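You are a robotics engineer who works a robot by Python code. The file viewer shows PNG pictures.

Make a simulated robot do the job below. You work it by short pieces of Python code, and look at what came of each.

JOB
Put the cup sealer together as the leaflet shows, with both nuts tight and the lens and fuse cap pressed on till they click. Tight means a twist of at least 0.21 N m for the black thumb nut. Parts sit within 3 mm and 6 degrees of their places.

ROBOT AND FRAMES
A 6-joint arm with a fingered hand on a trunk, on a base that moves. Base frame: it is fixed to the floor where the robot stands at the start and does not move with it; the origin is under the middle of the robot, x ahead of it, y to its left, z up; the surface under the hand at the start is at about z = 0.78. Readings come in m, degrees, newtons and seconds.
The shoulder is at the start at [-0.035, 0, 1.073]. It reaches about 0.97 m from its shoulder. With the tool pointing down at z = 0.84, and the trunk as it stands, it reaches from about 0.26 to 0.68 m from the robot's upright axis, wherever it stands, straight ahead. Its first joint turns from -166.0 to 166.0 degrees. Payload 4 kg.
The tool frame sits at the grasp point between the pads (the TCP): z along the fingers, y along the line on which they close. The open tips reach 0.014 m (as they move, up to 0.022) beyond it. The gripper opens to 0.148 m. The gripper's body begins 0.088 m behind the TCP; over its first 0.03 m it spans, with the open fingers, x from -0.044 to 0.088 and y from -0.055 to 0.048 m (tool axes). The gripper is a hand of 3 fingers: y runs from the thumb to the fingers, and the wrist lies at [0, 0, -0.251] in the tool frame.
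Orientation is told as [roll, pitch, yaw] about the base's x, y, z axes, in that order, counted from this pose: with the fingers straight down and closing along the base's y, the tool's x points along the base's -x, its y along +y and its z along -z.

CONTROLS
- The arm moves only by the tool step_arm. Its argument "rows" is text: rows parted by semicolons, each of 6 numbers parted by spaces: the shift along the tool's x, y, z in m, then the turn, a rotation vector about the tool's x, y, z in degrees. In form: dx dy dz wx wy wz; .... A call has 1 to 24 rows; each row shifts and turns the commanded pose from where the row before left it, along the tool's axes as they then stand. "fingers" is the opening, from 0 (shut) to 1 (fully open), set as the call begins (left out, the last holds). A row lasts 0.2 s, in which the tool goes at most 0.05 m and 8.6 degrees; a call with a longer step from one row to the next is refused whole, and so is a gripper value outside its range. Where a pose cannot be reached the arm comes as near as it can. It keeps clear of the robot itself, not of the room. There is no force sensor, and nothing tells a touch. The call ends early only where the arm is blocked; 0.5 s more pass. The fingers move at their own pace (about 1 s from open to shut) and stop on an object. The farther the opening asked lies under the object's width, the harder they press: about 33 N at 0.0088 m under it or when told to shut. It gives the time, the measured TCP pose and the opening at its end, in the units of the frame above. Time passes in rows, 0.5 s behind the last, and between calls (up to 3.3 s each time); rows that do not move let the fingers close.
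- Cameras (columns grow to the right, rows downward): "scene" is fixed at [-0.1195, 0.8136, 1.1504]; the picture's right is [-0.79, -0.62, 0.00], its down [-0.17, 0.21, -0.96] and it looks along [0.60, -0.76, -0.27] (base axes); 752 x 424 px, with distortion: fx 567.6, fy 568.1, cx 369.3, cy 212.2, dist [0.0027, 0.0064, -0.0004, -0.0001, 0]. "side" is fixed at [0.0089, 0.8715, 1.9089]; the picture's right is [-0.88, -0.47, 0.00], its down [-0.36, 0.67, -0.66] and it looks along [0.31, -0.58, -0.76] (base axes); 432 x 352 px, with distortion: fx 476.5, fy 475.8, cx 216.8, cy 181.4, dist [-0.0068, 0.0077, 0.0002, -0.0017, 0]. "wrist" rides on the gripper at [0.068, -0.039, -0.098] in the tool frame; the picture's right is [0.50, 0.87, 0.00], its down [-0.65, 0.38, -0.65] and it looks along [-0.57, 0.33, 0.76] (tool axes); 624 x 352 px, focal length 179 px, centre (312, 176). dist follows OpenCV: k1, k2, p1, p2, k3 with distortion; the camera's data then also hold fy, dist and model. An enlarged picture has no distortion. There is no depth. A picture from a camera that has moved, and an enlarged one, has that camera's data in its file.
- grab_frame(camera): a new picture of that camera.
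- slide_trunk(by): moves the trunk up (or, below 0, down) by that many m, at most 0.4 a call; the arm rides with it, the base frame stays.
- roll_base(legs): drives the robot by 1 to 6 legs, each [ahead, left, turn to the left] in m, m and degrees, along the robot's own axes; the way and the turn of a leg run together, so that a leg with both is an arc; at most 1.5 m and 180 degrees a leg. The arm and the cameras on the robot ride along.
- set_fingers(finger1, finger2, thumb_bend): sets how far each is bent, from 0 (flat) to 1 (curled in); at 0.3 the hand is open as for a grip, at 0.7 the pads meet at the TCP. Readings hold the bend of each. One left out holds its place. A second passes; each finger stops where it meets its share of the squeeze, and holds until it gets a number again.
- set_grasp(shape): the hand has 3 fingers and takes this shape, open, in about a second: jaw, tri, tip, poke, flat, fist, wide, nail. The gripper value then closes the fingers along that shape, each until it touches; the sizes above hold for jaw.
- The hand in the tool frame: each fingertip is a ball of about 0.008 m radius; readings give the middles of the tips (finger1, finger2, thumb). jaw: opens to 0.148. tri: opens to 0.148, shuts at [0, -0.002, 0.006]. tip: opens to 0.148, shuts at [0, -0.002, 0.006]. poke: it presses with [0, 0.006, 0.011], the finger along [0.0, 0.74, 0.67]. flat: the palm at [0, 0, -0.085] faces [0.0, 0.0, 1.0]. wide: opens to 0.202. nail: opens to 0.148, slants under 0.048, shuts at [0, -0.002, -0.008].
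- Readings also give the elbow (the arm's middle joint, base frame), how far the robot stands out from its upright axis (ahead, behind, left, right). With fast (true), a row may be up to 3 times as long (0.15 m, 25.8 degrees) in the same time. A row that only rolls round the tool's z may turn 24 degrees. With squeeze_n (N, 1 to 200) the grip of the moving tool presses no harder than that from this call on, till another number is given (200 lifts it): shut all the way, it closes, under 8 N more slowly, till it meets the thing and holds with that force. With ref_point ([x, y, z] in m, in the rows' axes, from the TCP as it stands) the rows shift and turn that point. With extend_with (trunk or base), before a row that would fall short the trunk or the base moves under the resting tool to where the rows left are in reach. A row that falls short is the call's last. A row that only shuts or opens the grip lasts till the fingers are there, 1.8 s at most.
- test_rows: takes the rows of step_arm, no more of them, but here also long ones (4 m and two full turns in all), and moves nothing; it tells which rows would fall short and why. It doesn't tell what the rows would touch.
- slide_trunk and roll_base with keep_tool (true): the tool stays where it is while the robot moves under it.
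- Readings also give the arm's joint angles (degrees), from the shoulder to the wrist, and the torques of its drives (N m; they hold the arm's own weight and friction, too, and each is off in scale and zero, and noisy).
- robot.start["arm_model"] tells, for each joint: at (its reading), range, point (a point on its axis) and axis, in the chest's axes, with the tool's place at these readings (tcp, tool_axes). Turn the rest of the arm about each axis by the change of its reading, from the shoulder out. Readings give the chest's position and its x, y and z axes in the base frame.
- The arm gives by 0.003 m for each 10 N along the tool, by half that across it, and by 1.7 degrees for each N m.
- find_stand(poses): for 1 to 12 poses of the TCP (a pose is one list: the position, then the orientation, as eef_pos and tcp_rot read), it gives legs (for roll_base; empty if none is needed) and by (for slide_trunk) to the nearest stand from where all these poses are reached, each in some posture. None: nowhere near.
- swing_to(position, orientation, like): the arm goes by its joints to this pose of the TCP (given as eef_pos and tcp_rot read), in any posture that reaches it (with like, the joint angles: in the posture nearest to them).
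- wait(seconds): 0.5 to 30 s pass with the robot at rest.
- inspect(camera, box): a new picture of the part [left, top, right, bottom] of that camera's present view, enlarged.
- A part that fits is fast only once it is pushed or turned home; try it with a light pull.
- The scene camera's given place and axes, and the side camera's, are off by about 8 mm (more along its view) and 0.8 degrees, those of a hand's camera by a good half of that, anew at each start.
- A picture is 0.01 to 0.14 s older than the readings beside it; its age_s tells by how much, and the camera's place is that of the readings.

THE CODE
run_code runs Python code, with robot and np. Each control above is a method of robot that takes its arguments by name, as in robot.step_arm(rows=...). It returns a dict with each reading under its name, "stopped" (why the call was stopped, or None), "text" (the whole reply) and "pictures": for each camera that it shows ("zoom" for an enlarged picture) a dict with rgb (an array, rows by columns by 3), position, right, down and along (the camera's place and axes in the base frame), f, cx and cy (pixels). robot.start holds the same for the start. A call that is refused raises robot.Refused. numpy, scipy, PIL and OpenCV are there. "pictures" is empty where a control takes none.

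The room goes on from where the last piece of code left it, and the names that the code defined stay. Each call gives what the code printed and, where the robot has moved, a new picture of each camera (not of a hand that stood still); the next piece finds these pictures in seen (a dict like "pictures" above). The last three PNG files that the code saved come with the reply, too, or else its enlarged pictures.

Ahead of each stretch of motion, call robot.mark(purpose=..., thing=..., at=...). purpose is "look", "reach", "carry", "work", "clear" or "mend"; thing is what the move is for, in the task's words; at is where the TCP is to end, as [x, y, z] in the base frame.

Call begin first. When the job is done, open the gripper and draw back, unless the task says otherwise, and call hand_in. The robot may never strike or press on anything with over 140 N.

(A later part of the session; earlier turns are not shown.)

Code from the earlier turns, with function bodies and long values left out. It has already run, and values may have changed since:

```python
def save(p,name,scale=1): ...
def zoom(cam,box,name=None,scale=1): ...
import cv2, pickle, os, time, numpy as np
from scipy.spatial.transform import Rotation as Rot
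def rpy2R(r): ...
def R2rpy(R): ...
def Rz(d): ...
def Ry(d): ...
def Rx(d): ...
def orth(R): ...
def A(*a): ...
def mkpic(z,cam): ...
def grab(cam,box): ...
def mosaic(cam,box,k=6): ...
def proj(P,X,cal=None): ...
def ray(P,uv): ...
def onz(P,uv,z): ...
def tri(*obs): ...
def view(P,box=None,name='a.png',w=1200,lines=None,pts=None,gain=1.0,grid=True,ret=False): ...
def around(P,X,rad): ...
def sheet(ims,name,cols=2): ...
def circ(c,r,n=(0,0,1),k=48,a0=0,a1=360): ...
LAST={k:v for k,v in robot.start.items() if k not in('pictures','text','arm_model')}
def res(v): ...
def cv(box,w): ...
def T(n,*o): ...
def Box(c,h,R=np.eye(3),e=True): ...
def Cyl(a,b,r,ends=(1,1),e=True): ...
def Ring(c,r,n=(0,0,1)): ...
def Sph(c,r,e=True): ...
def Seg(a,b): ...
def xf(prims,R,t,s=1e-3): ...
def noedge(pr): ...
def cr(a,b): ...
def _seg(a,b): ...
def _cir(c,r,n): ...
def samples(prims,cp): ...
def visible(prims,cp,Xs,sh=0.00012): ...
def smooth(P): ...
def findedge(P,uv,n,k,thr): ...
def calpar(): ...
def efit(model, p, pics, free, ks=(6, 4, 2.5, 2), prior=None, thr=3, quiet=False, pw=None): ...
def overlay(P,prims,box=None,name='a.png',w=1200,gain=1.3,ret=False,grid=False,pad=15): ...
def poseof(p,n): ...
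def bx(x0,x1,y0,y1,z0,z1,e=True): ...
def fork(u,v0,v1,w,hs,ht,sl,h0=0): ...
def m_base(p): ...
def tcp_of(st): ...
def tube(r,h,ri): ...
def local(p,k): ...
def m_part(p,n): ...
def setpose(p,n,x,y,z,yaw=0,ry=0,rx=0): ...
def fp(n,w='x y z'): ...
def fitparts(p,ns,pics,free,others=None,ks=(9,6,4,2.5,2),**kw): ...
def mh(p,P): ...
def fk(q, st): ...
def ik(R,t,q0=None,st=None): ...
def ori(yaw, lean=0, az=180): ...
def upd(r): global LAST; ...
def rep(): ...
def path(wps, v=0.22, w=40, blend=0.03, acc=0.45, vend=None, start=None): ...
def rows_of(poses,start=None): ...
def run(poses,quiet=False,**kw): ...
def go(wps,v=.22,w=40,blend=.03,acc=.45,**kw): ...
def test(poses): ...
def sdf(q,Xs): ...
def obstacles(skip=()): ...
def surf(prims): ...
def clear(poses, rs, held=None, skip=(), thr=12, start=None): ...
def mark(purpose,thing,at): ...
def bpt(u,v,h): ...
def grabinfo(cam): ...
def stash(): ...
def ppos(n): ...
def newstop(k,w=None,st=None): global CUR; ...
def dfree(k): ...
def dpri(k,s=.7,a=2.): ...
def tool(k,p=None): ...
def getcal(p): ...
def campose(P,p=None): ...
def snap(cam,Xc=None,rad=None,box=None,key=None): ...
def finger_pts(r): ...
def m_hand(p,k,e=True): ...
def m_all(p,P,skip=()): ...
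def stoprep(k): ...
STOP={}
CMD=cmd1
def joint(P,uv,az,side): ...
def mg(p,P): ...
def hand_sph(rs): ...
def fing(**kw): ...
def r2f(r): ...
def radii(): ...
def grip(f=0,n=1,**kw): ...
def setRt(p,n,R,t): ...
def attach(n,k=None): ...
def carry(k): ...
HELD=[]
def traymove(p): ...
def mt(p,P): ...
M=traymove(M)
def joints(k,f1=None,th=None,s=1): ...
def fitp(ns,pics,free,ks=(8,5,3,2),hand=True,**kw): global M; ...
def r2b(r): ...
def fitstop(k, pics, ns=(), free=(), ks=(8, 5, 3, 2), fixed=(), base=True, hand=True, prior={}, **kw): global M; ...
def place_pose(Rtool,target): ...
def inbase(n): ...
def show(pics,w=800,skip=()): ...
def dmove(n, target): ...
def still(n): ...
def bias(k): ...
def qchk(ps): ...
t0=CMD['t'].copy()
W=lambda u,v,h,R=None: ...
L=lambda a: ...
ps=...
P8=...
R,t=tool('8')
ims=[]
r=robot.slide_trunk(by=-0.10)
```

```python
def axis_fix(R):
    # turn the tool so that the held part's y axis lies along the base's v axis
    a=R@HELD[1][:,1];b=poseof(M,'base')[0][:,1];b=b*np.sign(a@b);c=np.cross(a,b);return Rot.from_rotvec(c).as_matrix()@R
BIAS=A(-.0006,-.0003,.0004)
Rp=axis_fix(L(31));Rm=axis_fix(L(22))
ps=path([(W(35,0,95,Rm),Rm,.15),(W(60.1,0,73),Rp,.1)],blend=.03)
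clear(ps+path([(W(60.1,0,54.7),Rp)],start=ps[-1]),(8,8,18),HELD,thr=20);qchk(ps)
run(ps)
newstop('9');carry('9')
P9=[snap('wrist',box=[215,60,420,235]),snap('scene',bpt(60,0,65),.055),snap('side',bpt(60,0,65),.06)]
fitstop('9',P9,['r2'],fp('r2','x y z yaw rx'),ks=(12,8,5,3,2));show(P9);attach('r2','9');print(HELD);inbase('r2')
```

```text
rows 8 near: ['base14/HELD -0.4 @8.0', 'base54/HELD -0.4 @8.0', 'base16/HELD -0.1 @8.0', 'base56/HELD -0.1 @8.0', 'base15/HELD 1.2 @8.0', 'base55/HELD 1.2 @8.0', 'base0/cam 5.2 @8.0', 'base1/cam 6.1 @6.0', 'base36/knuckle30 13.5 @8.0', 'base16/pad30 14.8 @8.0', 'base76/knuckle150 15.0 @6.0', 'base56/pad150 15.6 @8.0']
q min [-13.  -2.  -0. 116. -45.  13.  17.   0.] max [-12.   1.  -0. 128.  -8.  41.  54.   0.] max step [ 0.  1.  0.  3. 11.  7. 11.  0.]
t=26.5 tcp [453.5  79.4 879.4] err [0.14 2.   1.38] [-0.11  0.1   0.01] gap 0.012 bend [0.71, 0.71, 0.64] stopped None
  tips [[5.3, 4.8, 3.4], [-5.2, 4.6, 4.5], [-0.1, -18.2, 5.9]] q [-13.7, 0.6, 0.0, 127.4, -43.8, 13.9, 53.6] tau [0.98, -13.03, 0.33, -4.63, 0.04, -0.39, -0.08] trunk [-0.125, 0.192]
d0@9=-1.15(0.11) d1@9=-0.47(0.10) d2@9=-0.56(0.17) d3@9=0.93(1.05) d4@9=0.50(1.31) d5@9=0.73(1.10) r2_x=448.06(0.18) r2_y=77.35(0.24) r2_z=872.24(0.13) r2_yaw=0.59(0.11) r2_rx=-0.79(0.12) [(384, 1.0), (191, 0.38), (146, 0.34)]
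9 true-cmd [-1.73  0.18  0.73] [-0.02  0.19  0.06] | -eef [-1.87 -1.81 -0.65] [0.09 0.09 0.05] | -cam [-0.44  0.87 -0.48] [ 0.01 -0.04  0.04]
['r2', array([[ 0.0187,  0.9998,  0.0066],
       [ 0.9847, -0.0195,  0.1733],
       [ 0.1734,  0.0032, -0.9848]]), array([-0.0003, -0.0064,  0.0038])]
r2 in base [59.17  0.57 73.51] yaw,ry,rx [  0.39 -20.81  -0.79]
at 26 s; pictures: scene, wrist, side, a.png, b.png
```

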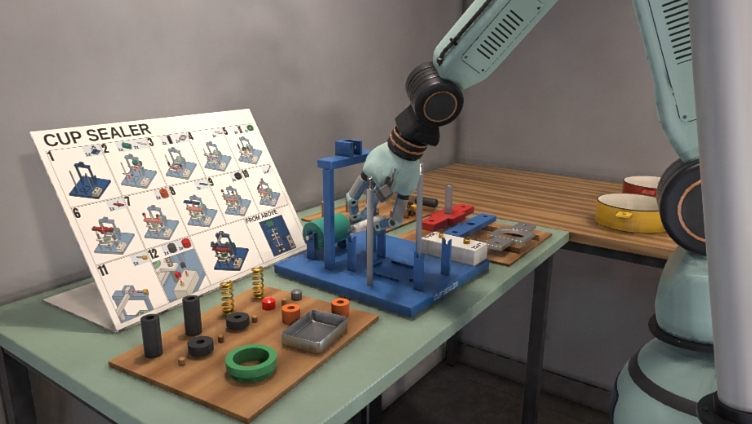

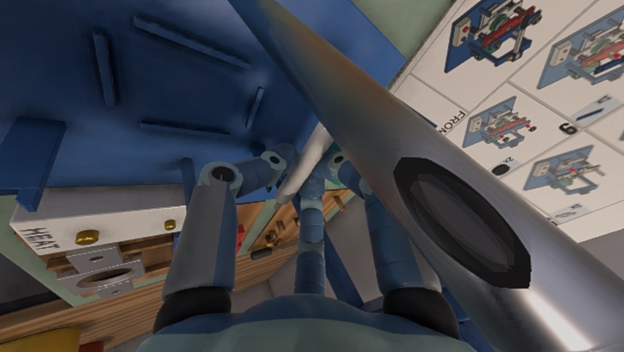

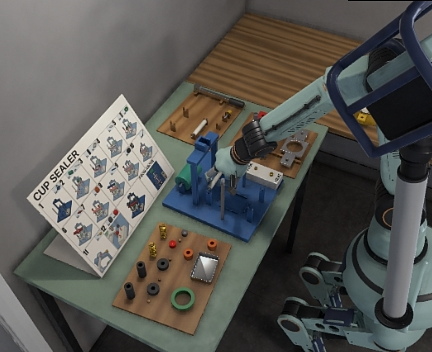

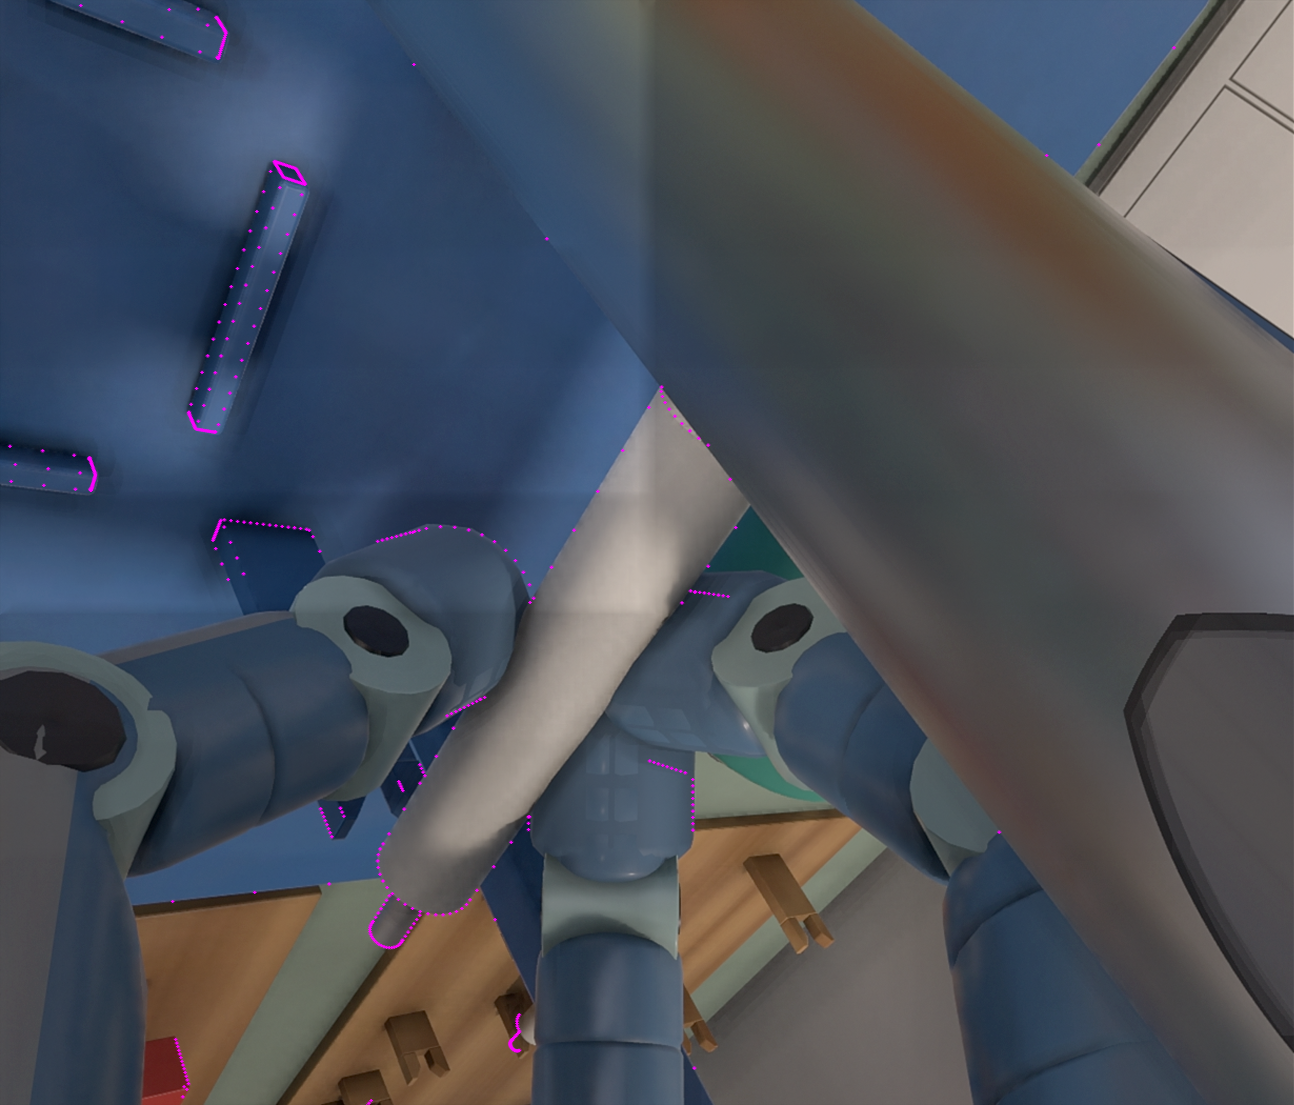

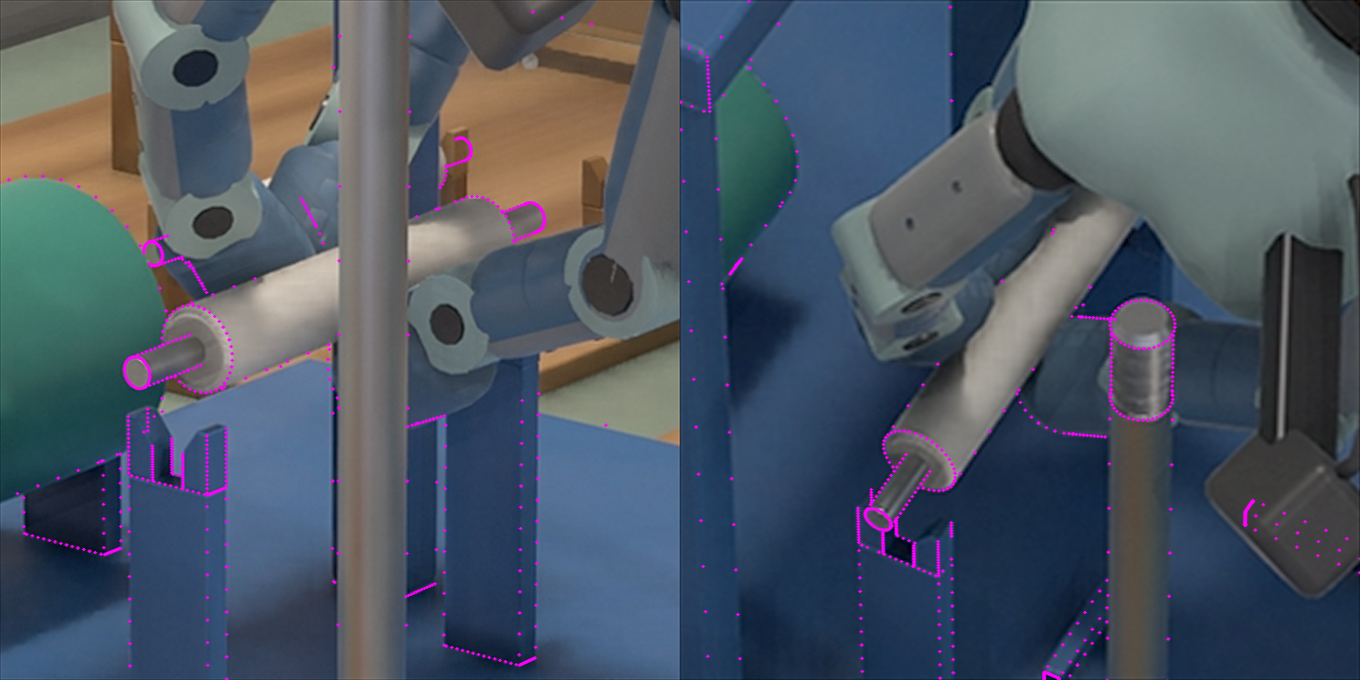

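```python
def aim(target,fix=None,k=None):
    # tool command that puts the held part at the base-local target, using the bias seen at the last stop
    k=k or CUR;Rt,tt=tool(k);dR=(fix(Rt)@Rt.T) if fix else np.eye(3)
    return bpt(*target)-dR@Rt@HELD[2]-(tt-STOP[k]['tcmd']),dR@STOP[k]['Rcmd']
go([aim((60.1,0,66),axis_fix)+(.05,),aim((60.1,0,55.0),axis_fix)+(.03,)],blend=.004)
newstop('10');carry('10')
P10=[snap('scene',bpt(60,0,55),.05),snap('side',bpt(60,10,55),.05)]
fitstop('10',P10,['r2'],fp('r2','x y z yaw rx'),ks=(8,5,3,2));inbase('r2')
def show2(pics,w=800,name='b.png'): sheet([overlay(P,m_all(M,P),[0,0,P['rgb'].shape[1],P['rgb'].shape[0]],w=w,ret=True) for P in pics],name)
show2(P10)
```

```text
t=27.4 tcp [454.7  78.  861.2] err [0.41 1.25 1.68] [-0.15 -0.01  0.12] gap 0.0119 bend [0.71, 0.71, 0.64] stopped None
  tips [[5.3, 4.8, 3.4], [-5.2, 4.6, 4.5], [-0.1, -18.2, 5.9]] q [-13.1, 2.9, 0.0, 128.5, -53.2, 10.8, 63.3] tau [1.7, -12.83, 0.07, -4.48, 0.04, -0.24, -0.01] trunk [-0.125, 0.192]
d0@10=-0.82(0.44) d1@10=0.06(0.40) d2@10=-0.78(0.40) d3@10=0.04(2.00) d4@10=-0.05(2.00) d5@10=-0.04(2.00) r2_x=448.85(0.28) r2_y=77.78(0.32) r2_z=853.48(0.19) r2_yaw=0.22(0.23) r2_rx=-0.08(0.20) [(131, 0.39), (123, 0.47)]
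10 true-cmd [-1.08  0.74 -0.05] [-0.09 -0.01  0.1 ] | -eef [-1.49 -0.51 -1.74] [ 0.06 -0.   -0.02] | -cam [-0.16  0.62  0.17] [-0.05 -0.    0.02]
r2 in base [59.96  1.   54.74] yaw,ry,rx [  0.01 -21.02  -0.08]
at 27 s; pictures: scene, wrist, side, b.png
```

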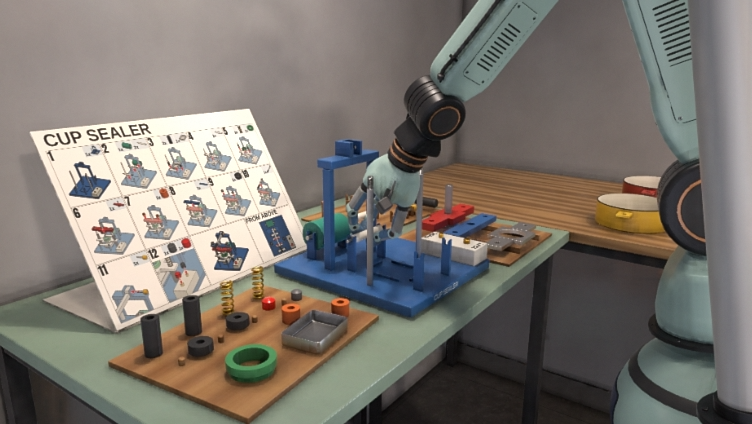

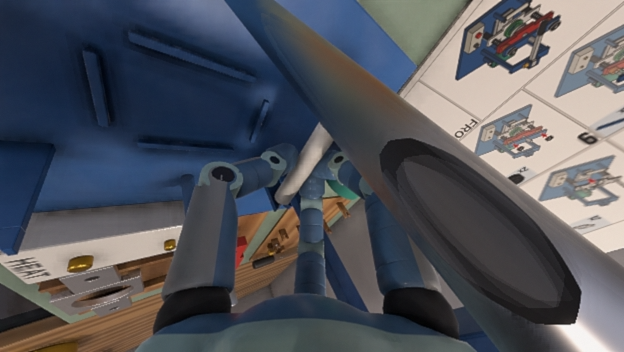

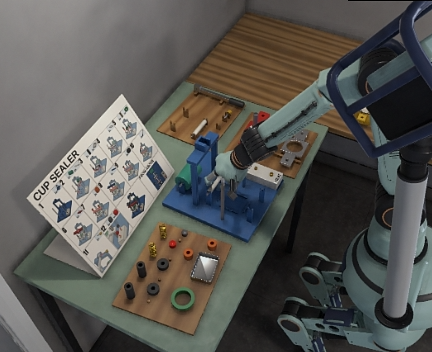

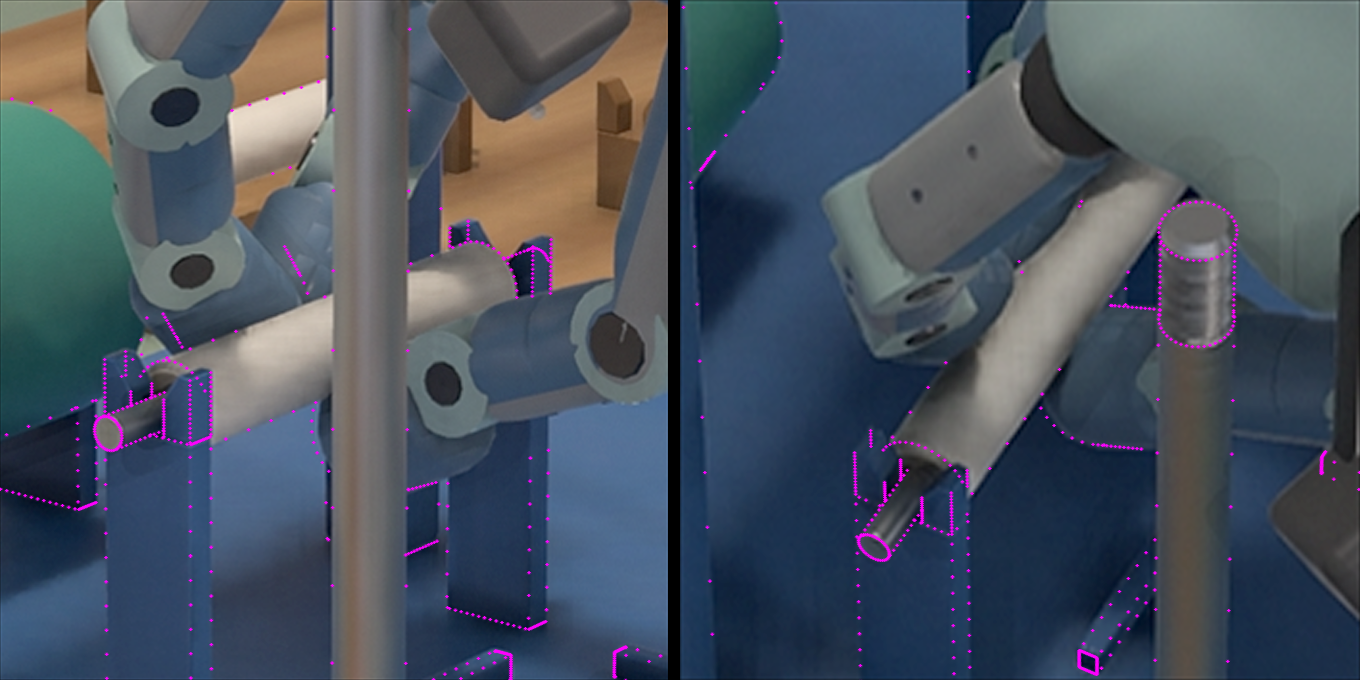

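```python
t0=CMD['t'].copy();R=CMD['R'].copy()
yw=M['r1_yaw'];Rg=ori(-90+yw,10,180+yw);tg=ppos('r1')-Rg@A(0,-.0062,.0065)
ps=still(2)+path([(t0-R@A(0,0,.035),None,.12),(bpt(28,0,125),L(15)),(bpt(22,0,218),L(10)),(bpt(30,-130,218),L(10)),(bpt(150,-215,165),Rg),(tg-Rg@A(0,0,.075),Rg),(tg-Rg@A(0,0,.03),Rg,.12)],blend=.035)
clear(ps,(28,28,29),thr=16);qchk(ps)
```

```text
rows 21 near: ['base0/cam 3.8 @2.0', 'r2/pad150 5.0 @2.5', 'base36/knuckle30 7.1 @2.0', 'base56/pad150 8.1 @2.0', 'base76/knuckle150 8.3 @2.0', 'base16/pad30 9.5 @2.0', 'base54/pad150 10.9 @2.0', 'base14/pad30 12.1 @0.5', 'base1/cam 13.0 @3.0']
q min [-13.  -7.  -0.  62. -53.  10. -17.   0.] max [ 16.  39.   0. 129.   7.  61.  63.   0.] max step [ 7.  6.  0.  7. 17. 12. 17.  0.]
at 27 s; pictures: none, as the robot has not moved
```

```python
mark('clear','roller',bpt(22,0,218));run(ps[:9],fingers=r2f(30),quiet=True)
mark('reach','second roller',tg);run(ps[9:])
newstop('11')
Pq=[snap('wrist',box=[210,55,420,230]),snap('scene',ppos('r1')+A(0,0,.02),.055),snap('side',ppos('r1')+A(0,0,.02),.06)]
fitstop('11',Pq,['r1'],fp('r1','x y yaw'),ks=(12,8,5,3,2));show(Pq)
```

```text
t=33.3 tcp [ 637.  -152.9  836.8] err [ 0.98  1.53 -2.55] [ 0.    0.1  -0.13] gap 0.0438 bend [0.58, 0.58, 0.58] stopped None
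  tips [[26.4, 15.9, 6.2], [-25.5, 14.5, 5.5], [0.2, -30.0, 6.1]] q [14.5, 39.2, 0.0, 61.9, 6.1, 57.9, -15.8] tau [2.56, -25.59, 0.3, -5.68, 0.21, -0.2, -0.04] trunk [-0.125, 0.192]
d0@11=-0.33(0.17) d1@11=-0.43(0.21) d2@11=0.01(0.20) d3@11=-0.90(1.73) d4@11=0.11(1.86) d5@11=0.63(1.71) r1_x=636.22(0.13) r1_y=-154.60(0.18) r1_yaw=-0.59(0.12) [(233, 0.76), (189, 0.49), (278, 0.49)]
11 true-cmd [ 0.21  0.3  -2.17] [-0.01  0.12 -0.07] | -eef [-0.77 -1.23  0.38] [-0.01  0.02  0.06] | -cam [ 0.11  0.37 -0.36] [-0.09 -0.    0.01]
at 33 s; pictures: scene, wrist, side, a.png, b.png
```

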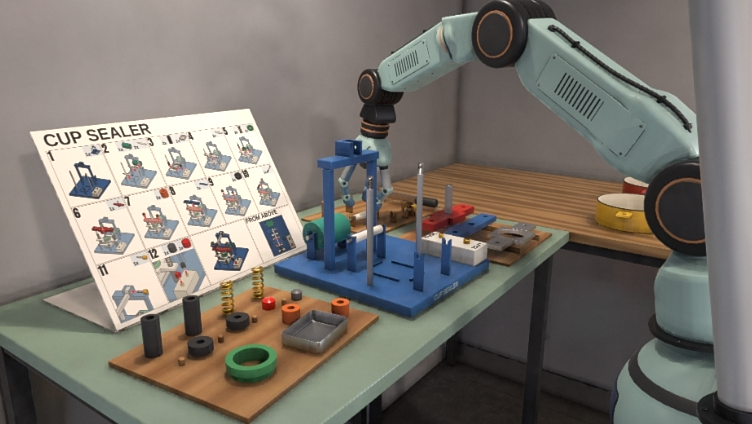

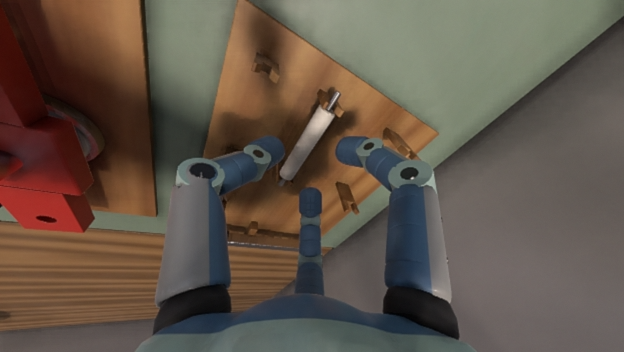

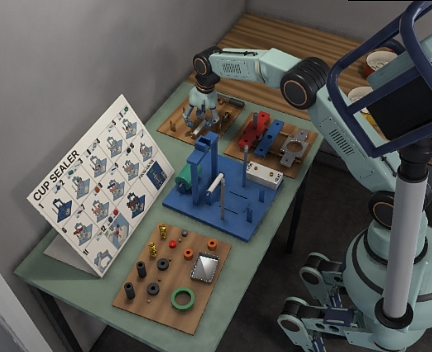

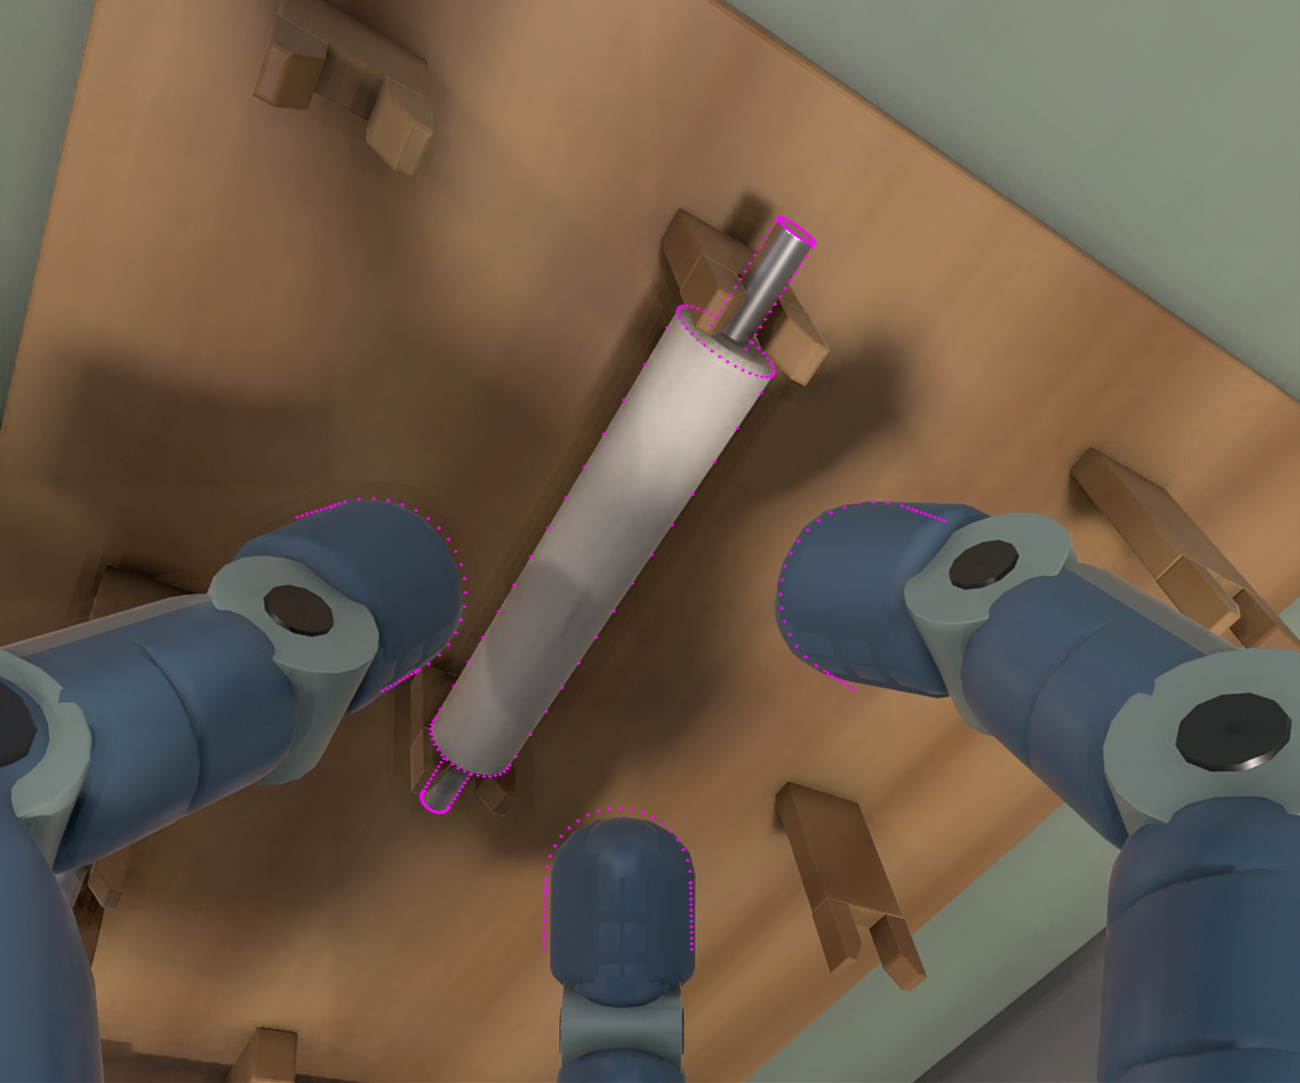

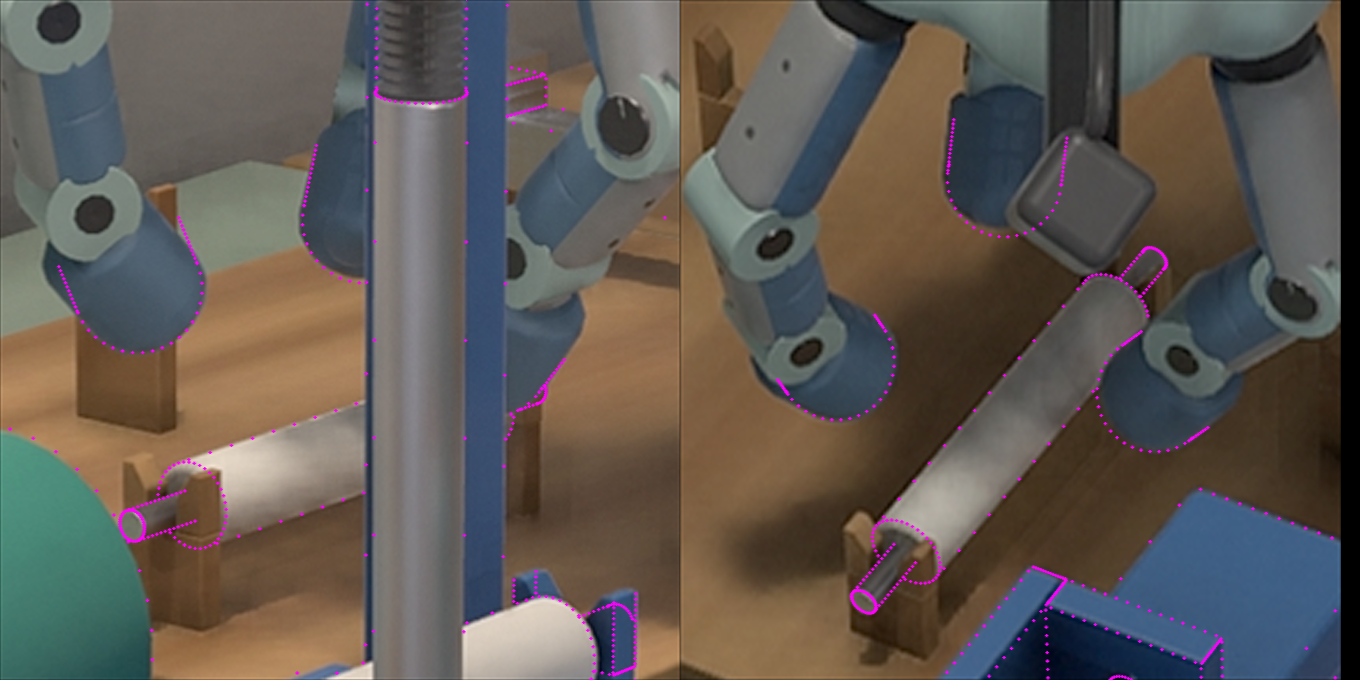

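```python
tg=ppos('r1')-Rg@A(0,-.0055,.0068)-bias('11')
run(path([(tg,Rg,.08)]),quiet=True)
grip(r2f(14.5),squeeze_n=10)
HELD[:]=['r1',Rg.T@poseof(M,'r1')[0],A(0,-.0055,.006)]
t0=CMD['t'].copy();BIAS=A(-.001,0,.001);Rp=L(0)
ps=path([(t0+A(0,0,.04),None,.1),(W(170,-225,135,L(8)),L(8)),(W(-70,-170,130),Rp),(W(-74,-20,110),Rp),(W(-71.9,0,73),Rp,.1)],blend=.05)
clear(ps,(15,15,20),HELD,thr=25);qchk(ps)
```

```text
t=35.4 tcp [ 640.1 -153.4  811.7] err [-0.15  1.55 -0.46] [ 0.    0.1  -0.13] gap 0.0196 bend [0.71, 0.7, 0.64] stopped None
  tips [[7.4, 7.0, 1.3], [-8.1, 6.0, 2.0], [0.4, -17.2, 4.4]] q [14.3, 41.4, 0.0, 62.2, 6.2, 55.4, -15.9] tau [2.96, -25.41, 0.28, -5.54, 0.16, -0.07, -0.01] trunk [-0.125, 0.192]
rows 18 near: ['base67/HELD 7.2 @18.0', 'base27/HELD 7.3 @18.0', 'base26/HELD 7.6 @18.0', 'base66/HELD 7.6 @18.0', 'table/pad270 11.0 @0.5', 'base65/HELD 12.9 @18.0', 'base25/HELD 13.0 @18.0', 'base67/pad150 18.2 @18.0', 'base27/pad30 18.2 @18.0', 'table/HELD 18.3 @0.5', 'base65/pad150 21.3 @18.0', 'base25/pad30 21.3 @18.0']
q min [-13.  -9.  -0.  61.  -4.  46. -19.   0.] max [ 17.  41.  -0. 126.   6.  62.  15.   0.] max step [8. 6. 0. 8. 2. 3. 9. 0.]
at 35 s; pictures: scene, wrist, side
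```

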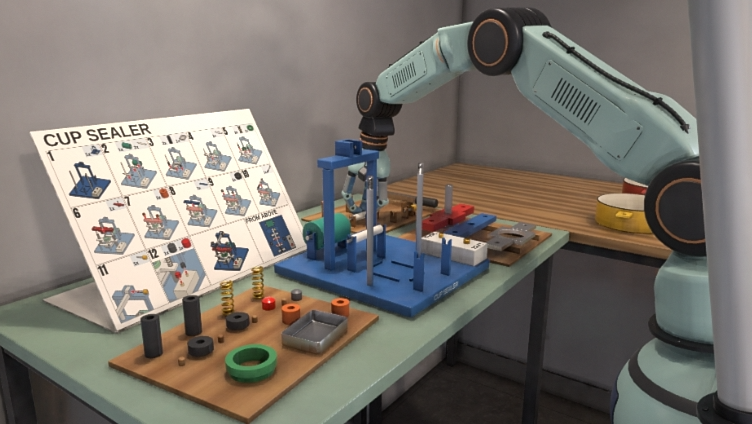

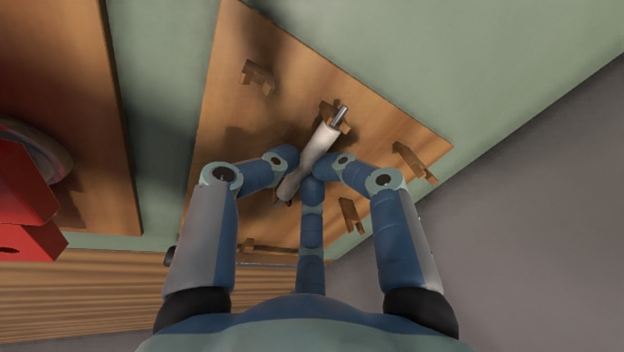

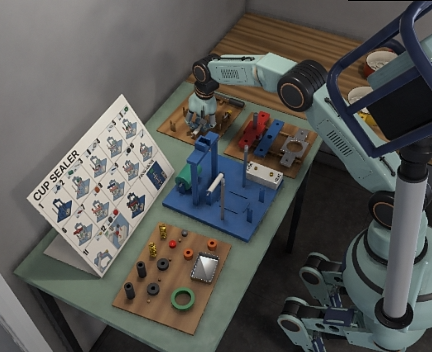

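```python
newstop('12')
Pq=[snap('wrist',box=[230,75,400,225]),snap('scene',ppos('r1')+A(0,0,.012),.05),snap('side',ppos('r1')+A(0,0,.012),.05)]
fitstop('12',Pq,['r1'],fp('r1','x y z yaw rx'),ks=(10,8,5,3,2));show(Pq);attach('r1','12');print(HELD)
```

```text
d0@12=0.46(0.26) d1@12=0.28(0.31) d2@12=-0.26(0.34) d3@12=-0.28(1.92) d4@12=-0.02(1.99) d5@12=0.20(1.82) r1_x=636.37(0.24) r1_y=-154.66(0.30) r1_z=802.44(0.23) r1_yaw=-1.12(0.16) r1_rx=0.22(0.21) [(203, 0.67), (128, 0.42), (220, 0.58)]
12 true-cmd [-0.52  0.78 -0.81] [-0.03  0.14 -0.13] | -eef [-0.37 -0.78 -0.36] [-0.03  0.04  0.01] | -cam [ 1.29  1.34 -0.17] [-0.   -0.04  0.02]
['r1', array([[-0.004 ,  1.    , -0.0045],
       [ 0.9852,  0.0047,  0.1712],
       [ 0.1712, -0.0037, -0.9852]]), array([-0.0005, -0.0048,  0.0082])]
at 35 s; pictures: a.png, b.png
```

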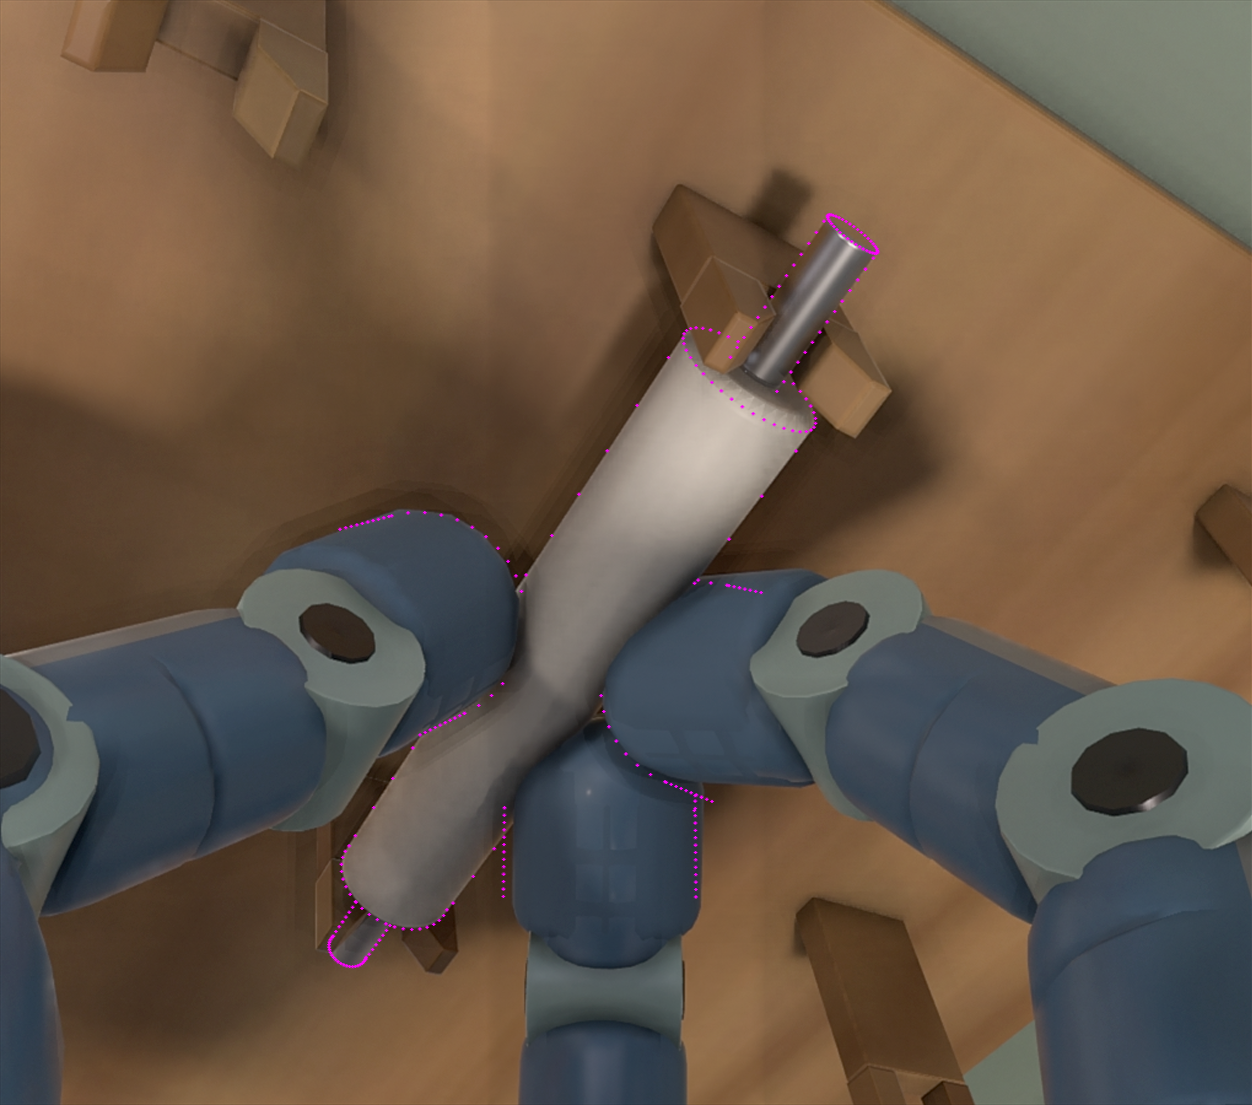

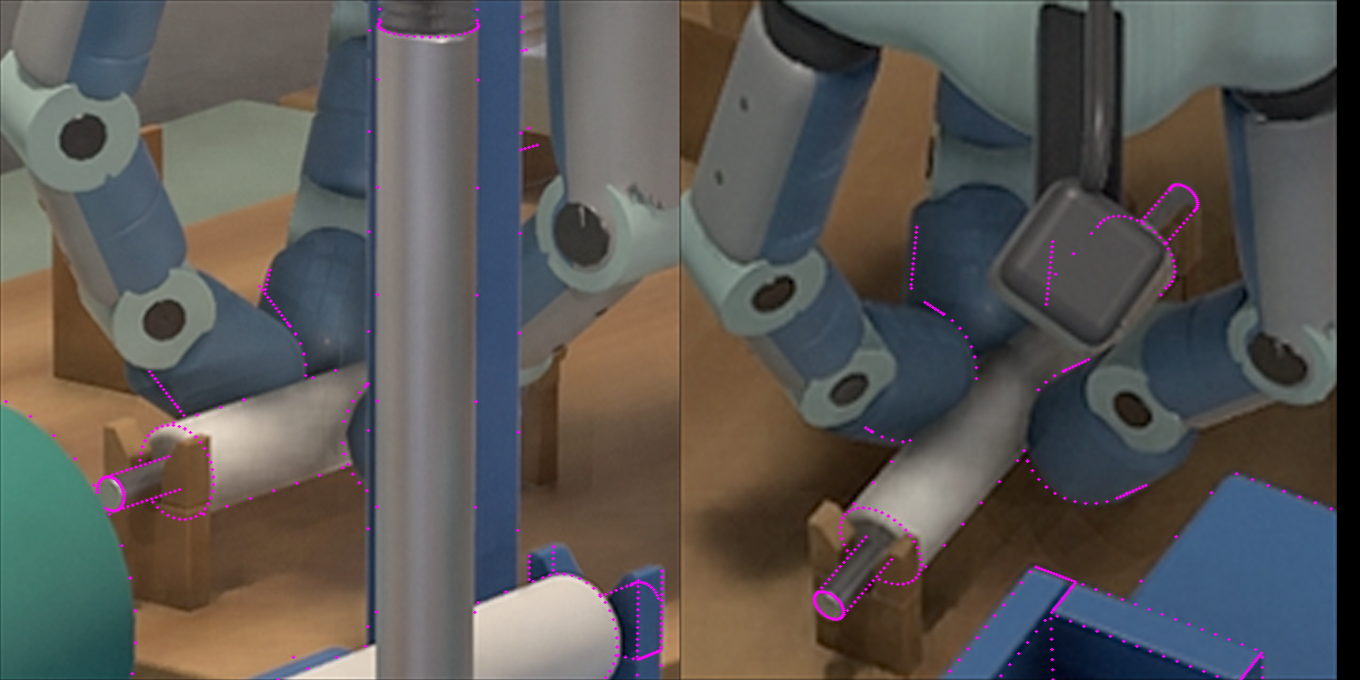

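```python
Rg=ori(-90+M['r1_yaw'],6,180);tg=ppos('r1')-Rg@A(0,-.0055,.0052)-bias('12')
ps=still(1)+path([(tg,Rg,.03)]);clear(ps[-1:],(25,25,25),start=ps[-1])
mark('mend','second roller',tg)
run(ps,fingers=r2f(25),quiet=True)
grip(r2f(16),squeeze_n=10)
newstop('13')
Pq=[snap('wrist',box=[230,75,400,225]),snap('scene',ppos('r1')+A(0,0,.012),.05)]
fitstop('13',Pq,['r1'],fp('r1','x y yaw'),ks=(10,8,5,3,2));show2(Pq);attach('r1','13');print(HELD)
```

```text
rows 1 near: ['r1/pad30 2.4 @0.5', 'table/pad270 2.8 @0.5']
t=38.5 tcp [ 642.1 -154.6  808. ] err [ 0.28  0.95 -1.  ] [-0.02 -0.   -0.08] gap 0.0202 bend [0.71, 0.71, 0.64] stopped None
  tips [[6.4, 6.8, 2.0], [-6.2, 7.3, 2.6], [1.2, -16.3, 4.8]] q [14.0, 45.3, 0.0, 54.5, 4.7, 63.1, -14.3] tau [2.77, -26.25, 0.37, -6.13, 0.18, -0.08, -0.03] trunk [-0.125, 0.192]
d0@13=0.50(0.36) d1@13=-0.09(0.42) d2@13=-0.07(0.30) d3@13=0.12(1.91) d4@13=-0.05(2.00) d5@13=-0.27(1.97) r1_x=638.28(0.36) r1_y=-155.59(0.41) r1_yaw=0.19(0.20) [(152, 0.82), (112, 0.82)]
13 true-cmd [ 0.03 -0.29 -1.16] [-0.01  0.13 -0.11] | -eef [-0.25 -1.23 -0.16] [ 0.    0.13 -0.03] | -cam [1.25 1.06 0.01] [ 0.01 -0.14 -0.  ]
['r1', array([[ 0.0247,  0.9997, -0.0022],
       [ 0.9945, -0.0244,  0.1023],
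       [ 0.1022, -0.0047, -0.9948]]), array([ 0.0002, -0.0041,  0.005 ])]
at 39 s; pictures: scene, wrist, side, b.png
```

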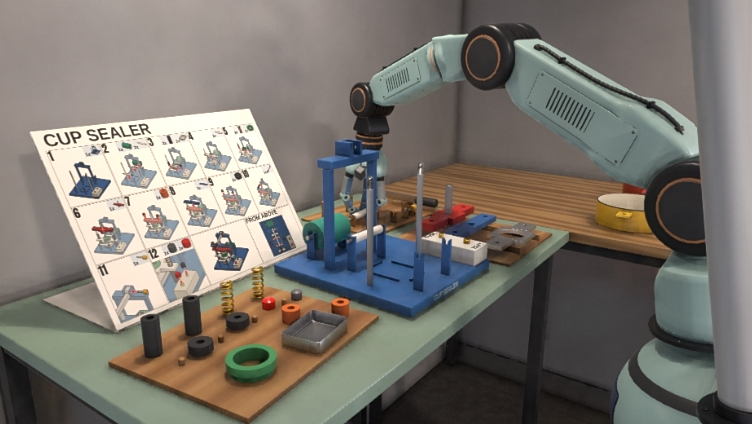

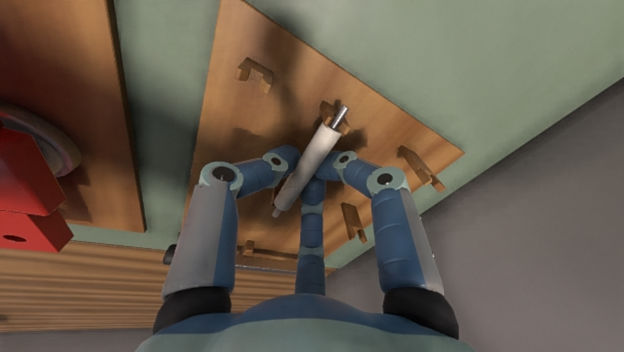

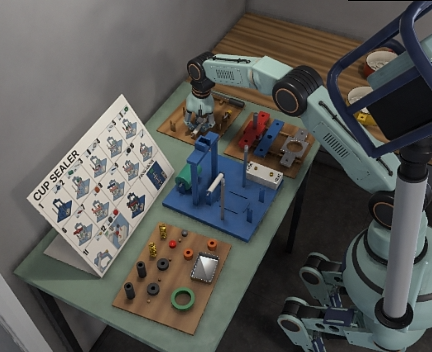

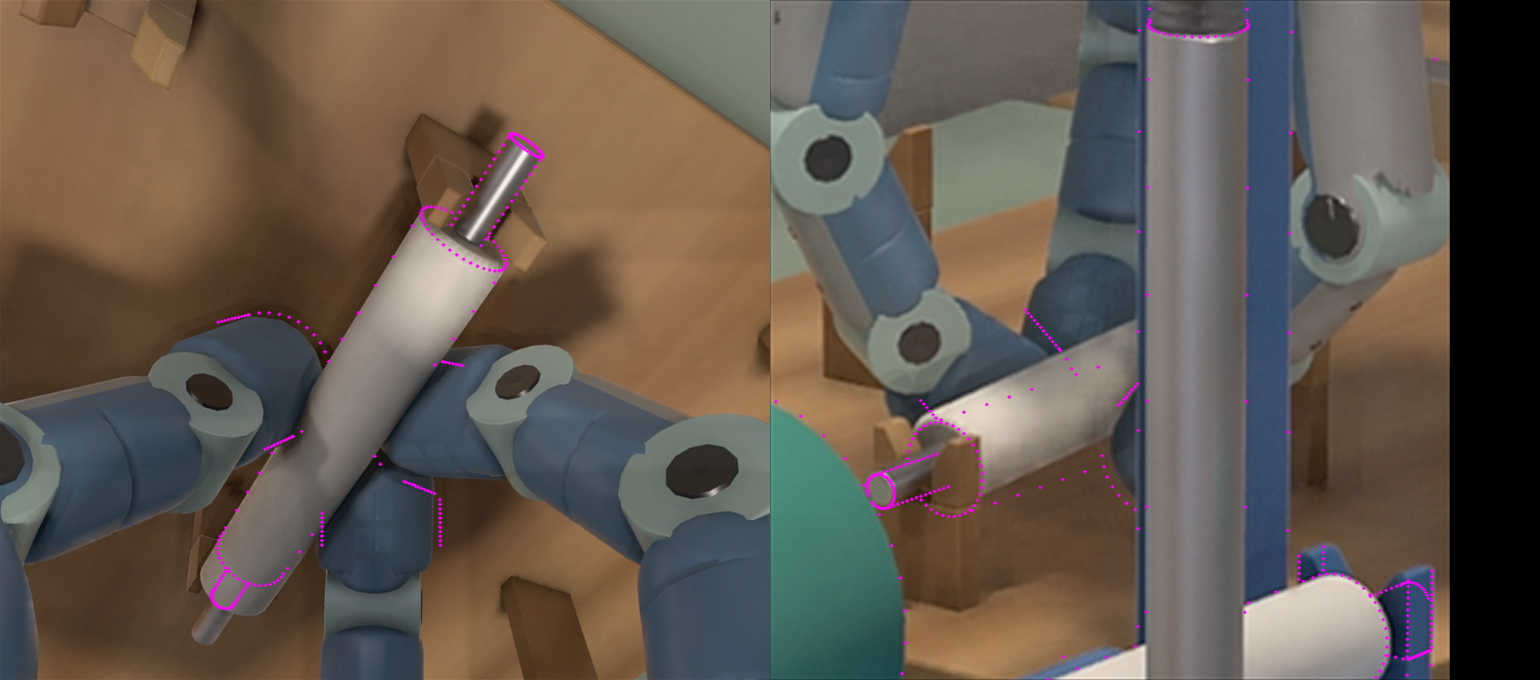

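```python
Pq.append(snap('side',ppos('r1')+A(0,0,.012),.05))
M.update(r1_z=808.5,r1_rx=-7,r1_x=636.5)
fitstop('13',Pq,['r1'],fp('r1','x y z yaw rx'),ks=(16,12,8,5,3,2));show(Pq);attach('r1','13');print(HELD)
R,t=tool('13');print(sdf(m_part(M,'r1')[0],t+np.array(LAST['fingertips'])@R.T)*1e3)
```

```text
d0@13=0.40(0.26) d1@13=0.25(0.32) d2@13=0.11(0.36) d3@13=-0.13(1.94) d4@13=0.02(1.99) d5@13=0.07(1.83) r1_x=636.19(0.24) r1_y=-154.92(0.30) r1_z=807.89(0.24) r1_yaw=-1.65(0.16) r1_rx=-4.96(0.23) [(208, 0.54), (117, 0.48), (187, 0.42)]
13 true-cmd [-0.07  0.05 -0.98] [-0.03  0.14 -0.09] | -eef [-0.35 -0.9   0.02] [-0.01  0.14 -0.01] | -cam [1.15 1.39 0.19] [-0.   -0.13  0.02]
['r1', array([[-0.0076,  0.9961,  0.088 ],
       [ 0.9947, -0.0015,  0.1024],
       [ 0.1021,  0.0883, -0.9908]]), array([ 0.0005, -0.0056, -0.0004])]
[5.5011 6.3353 4.9046]
at 39 s; pictures: a.png, b.png
```

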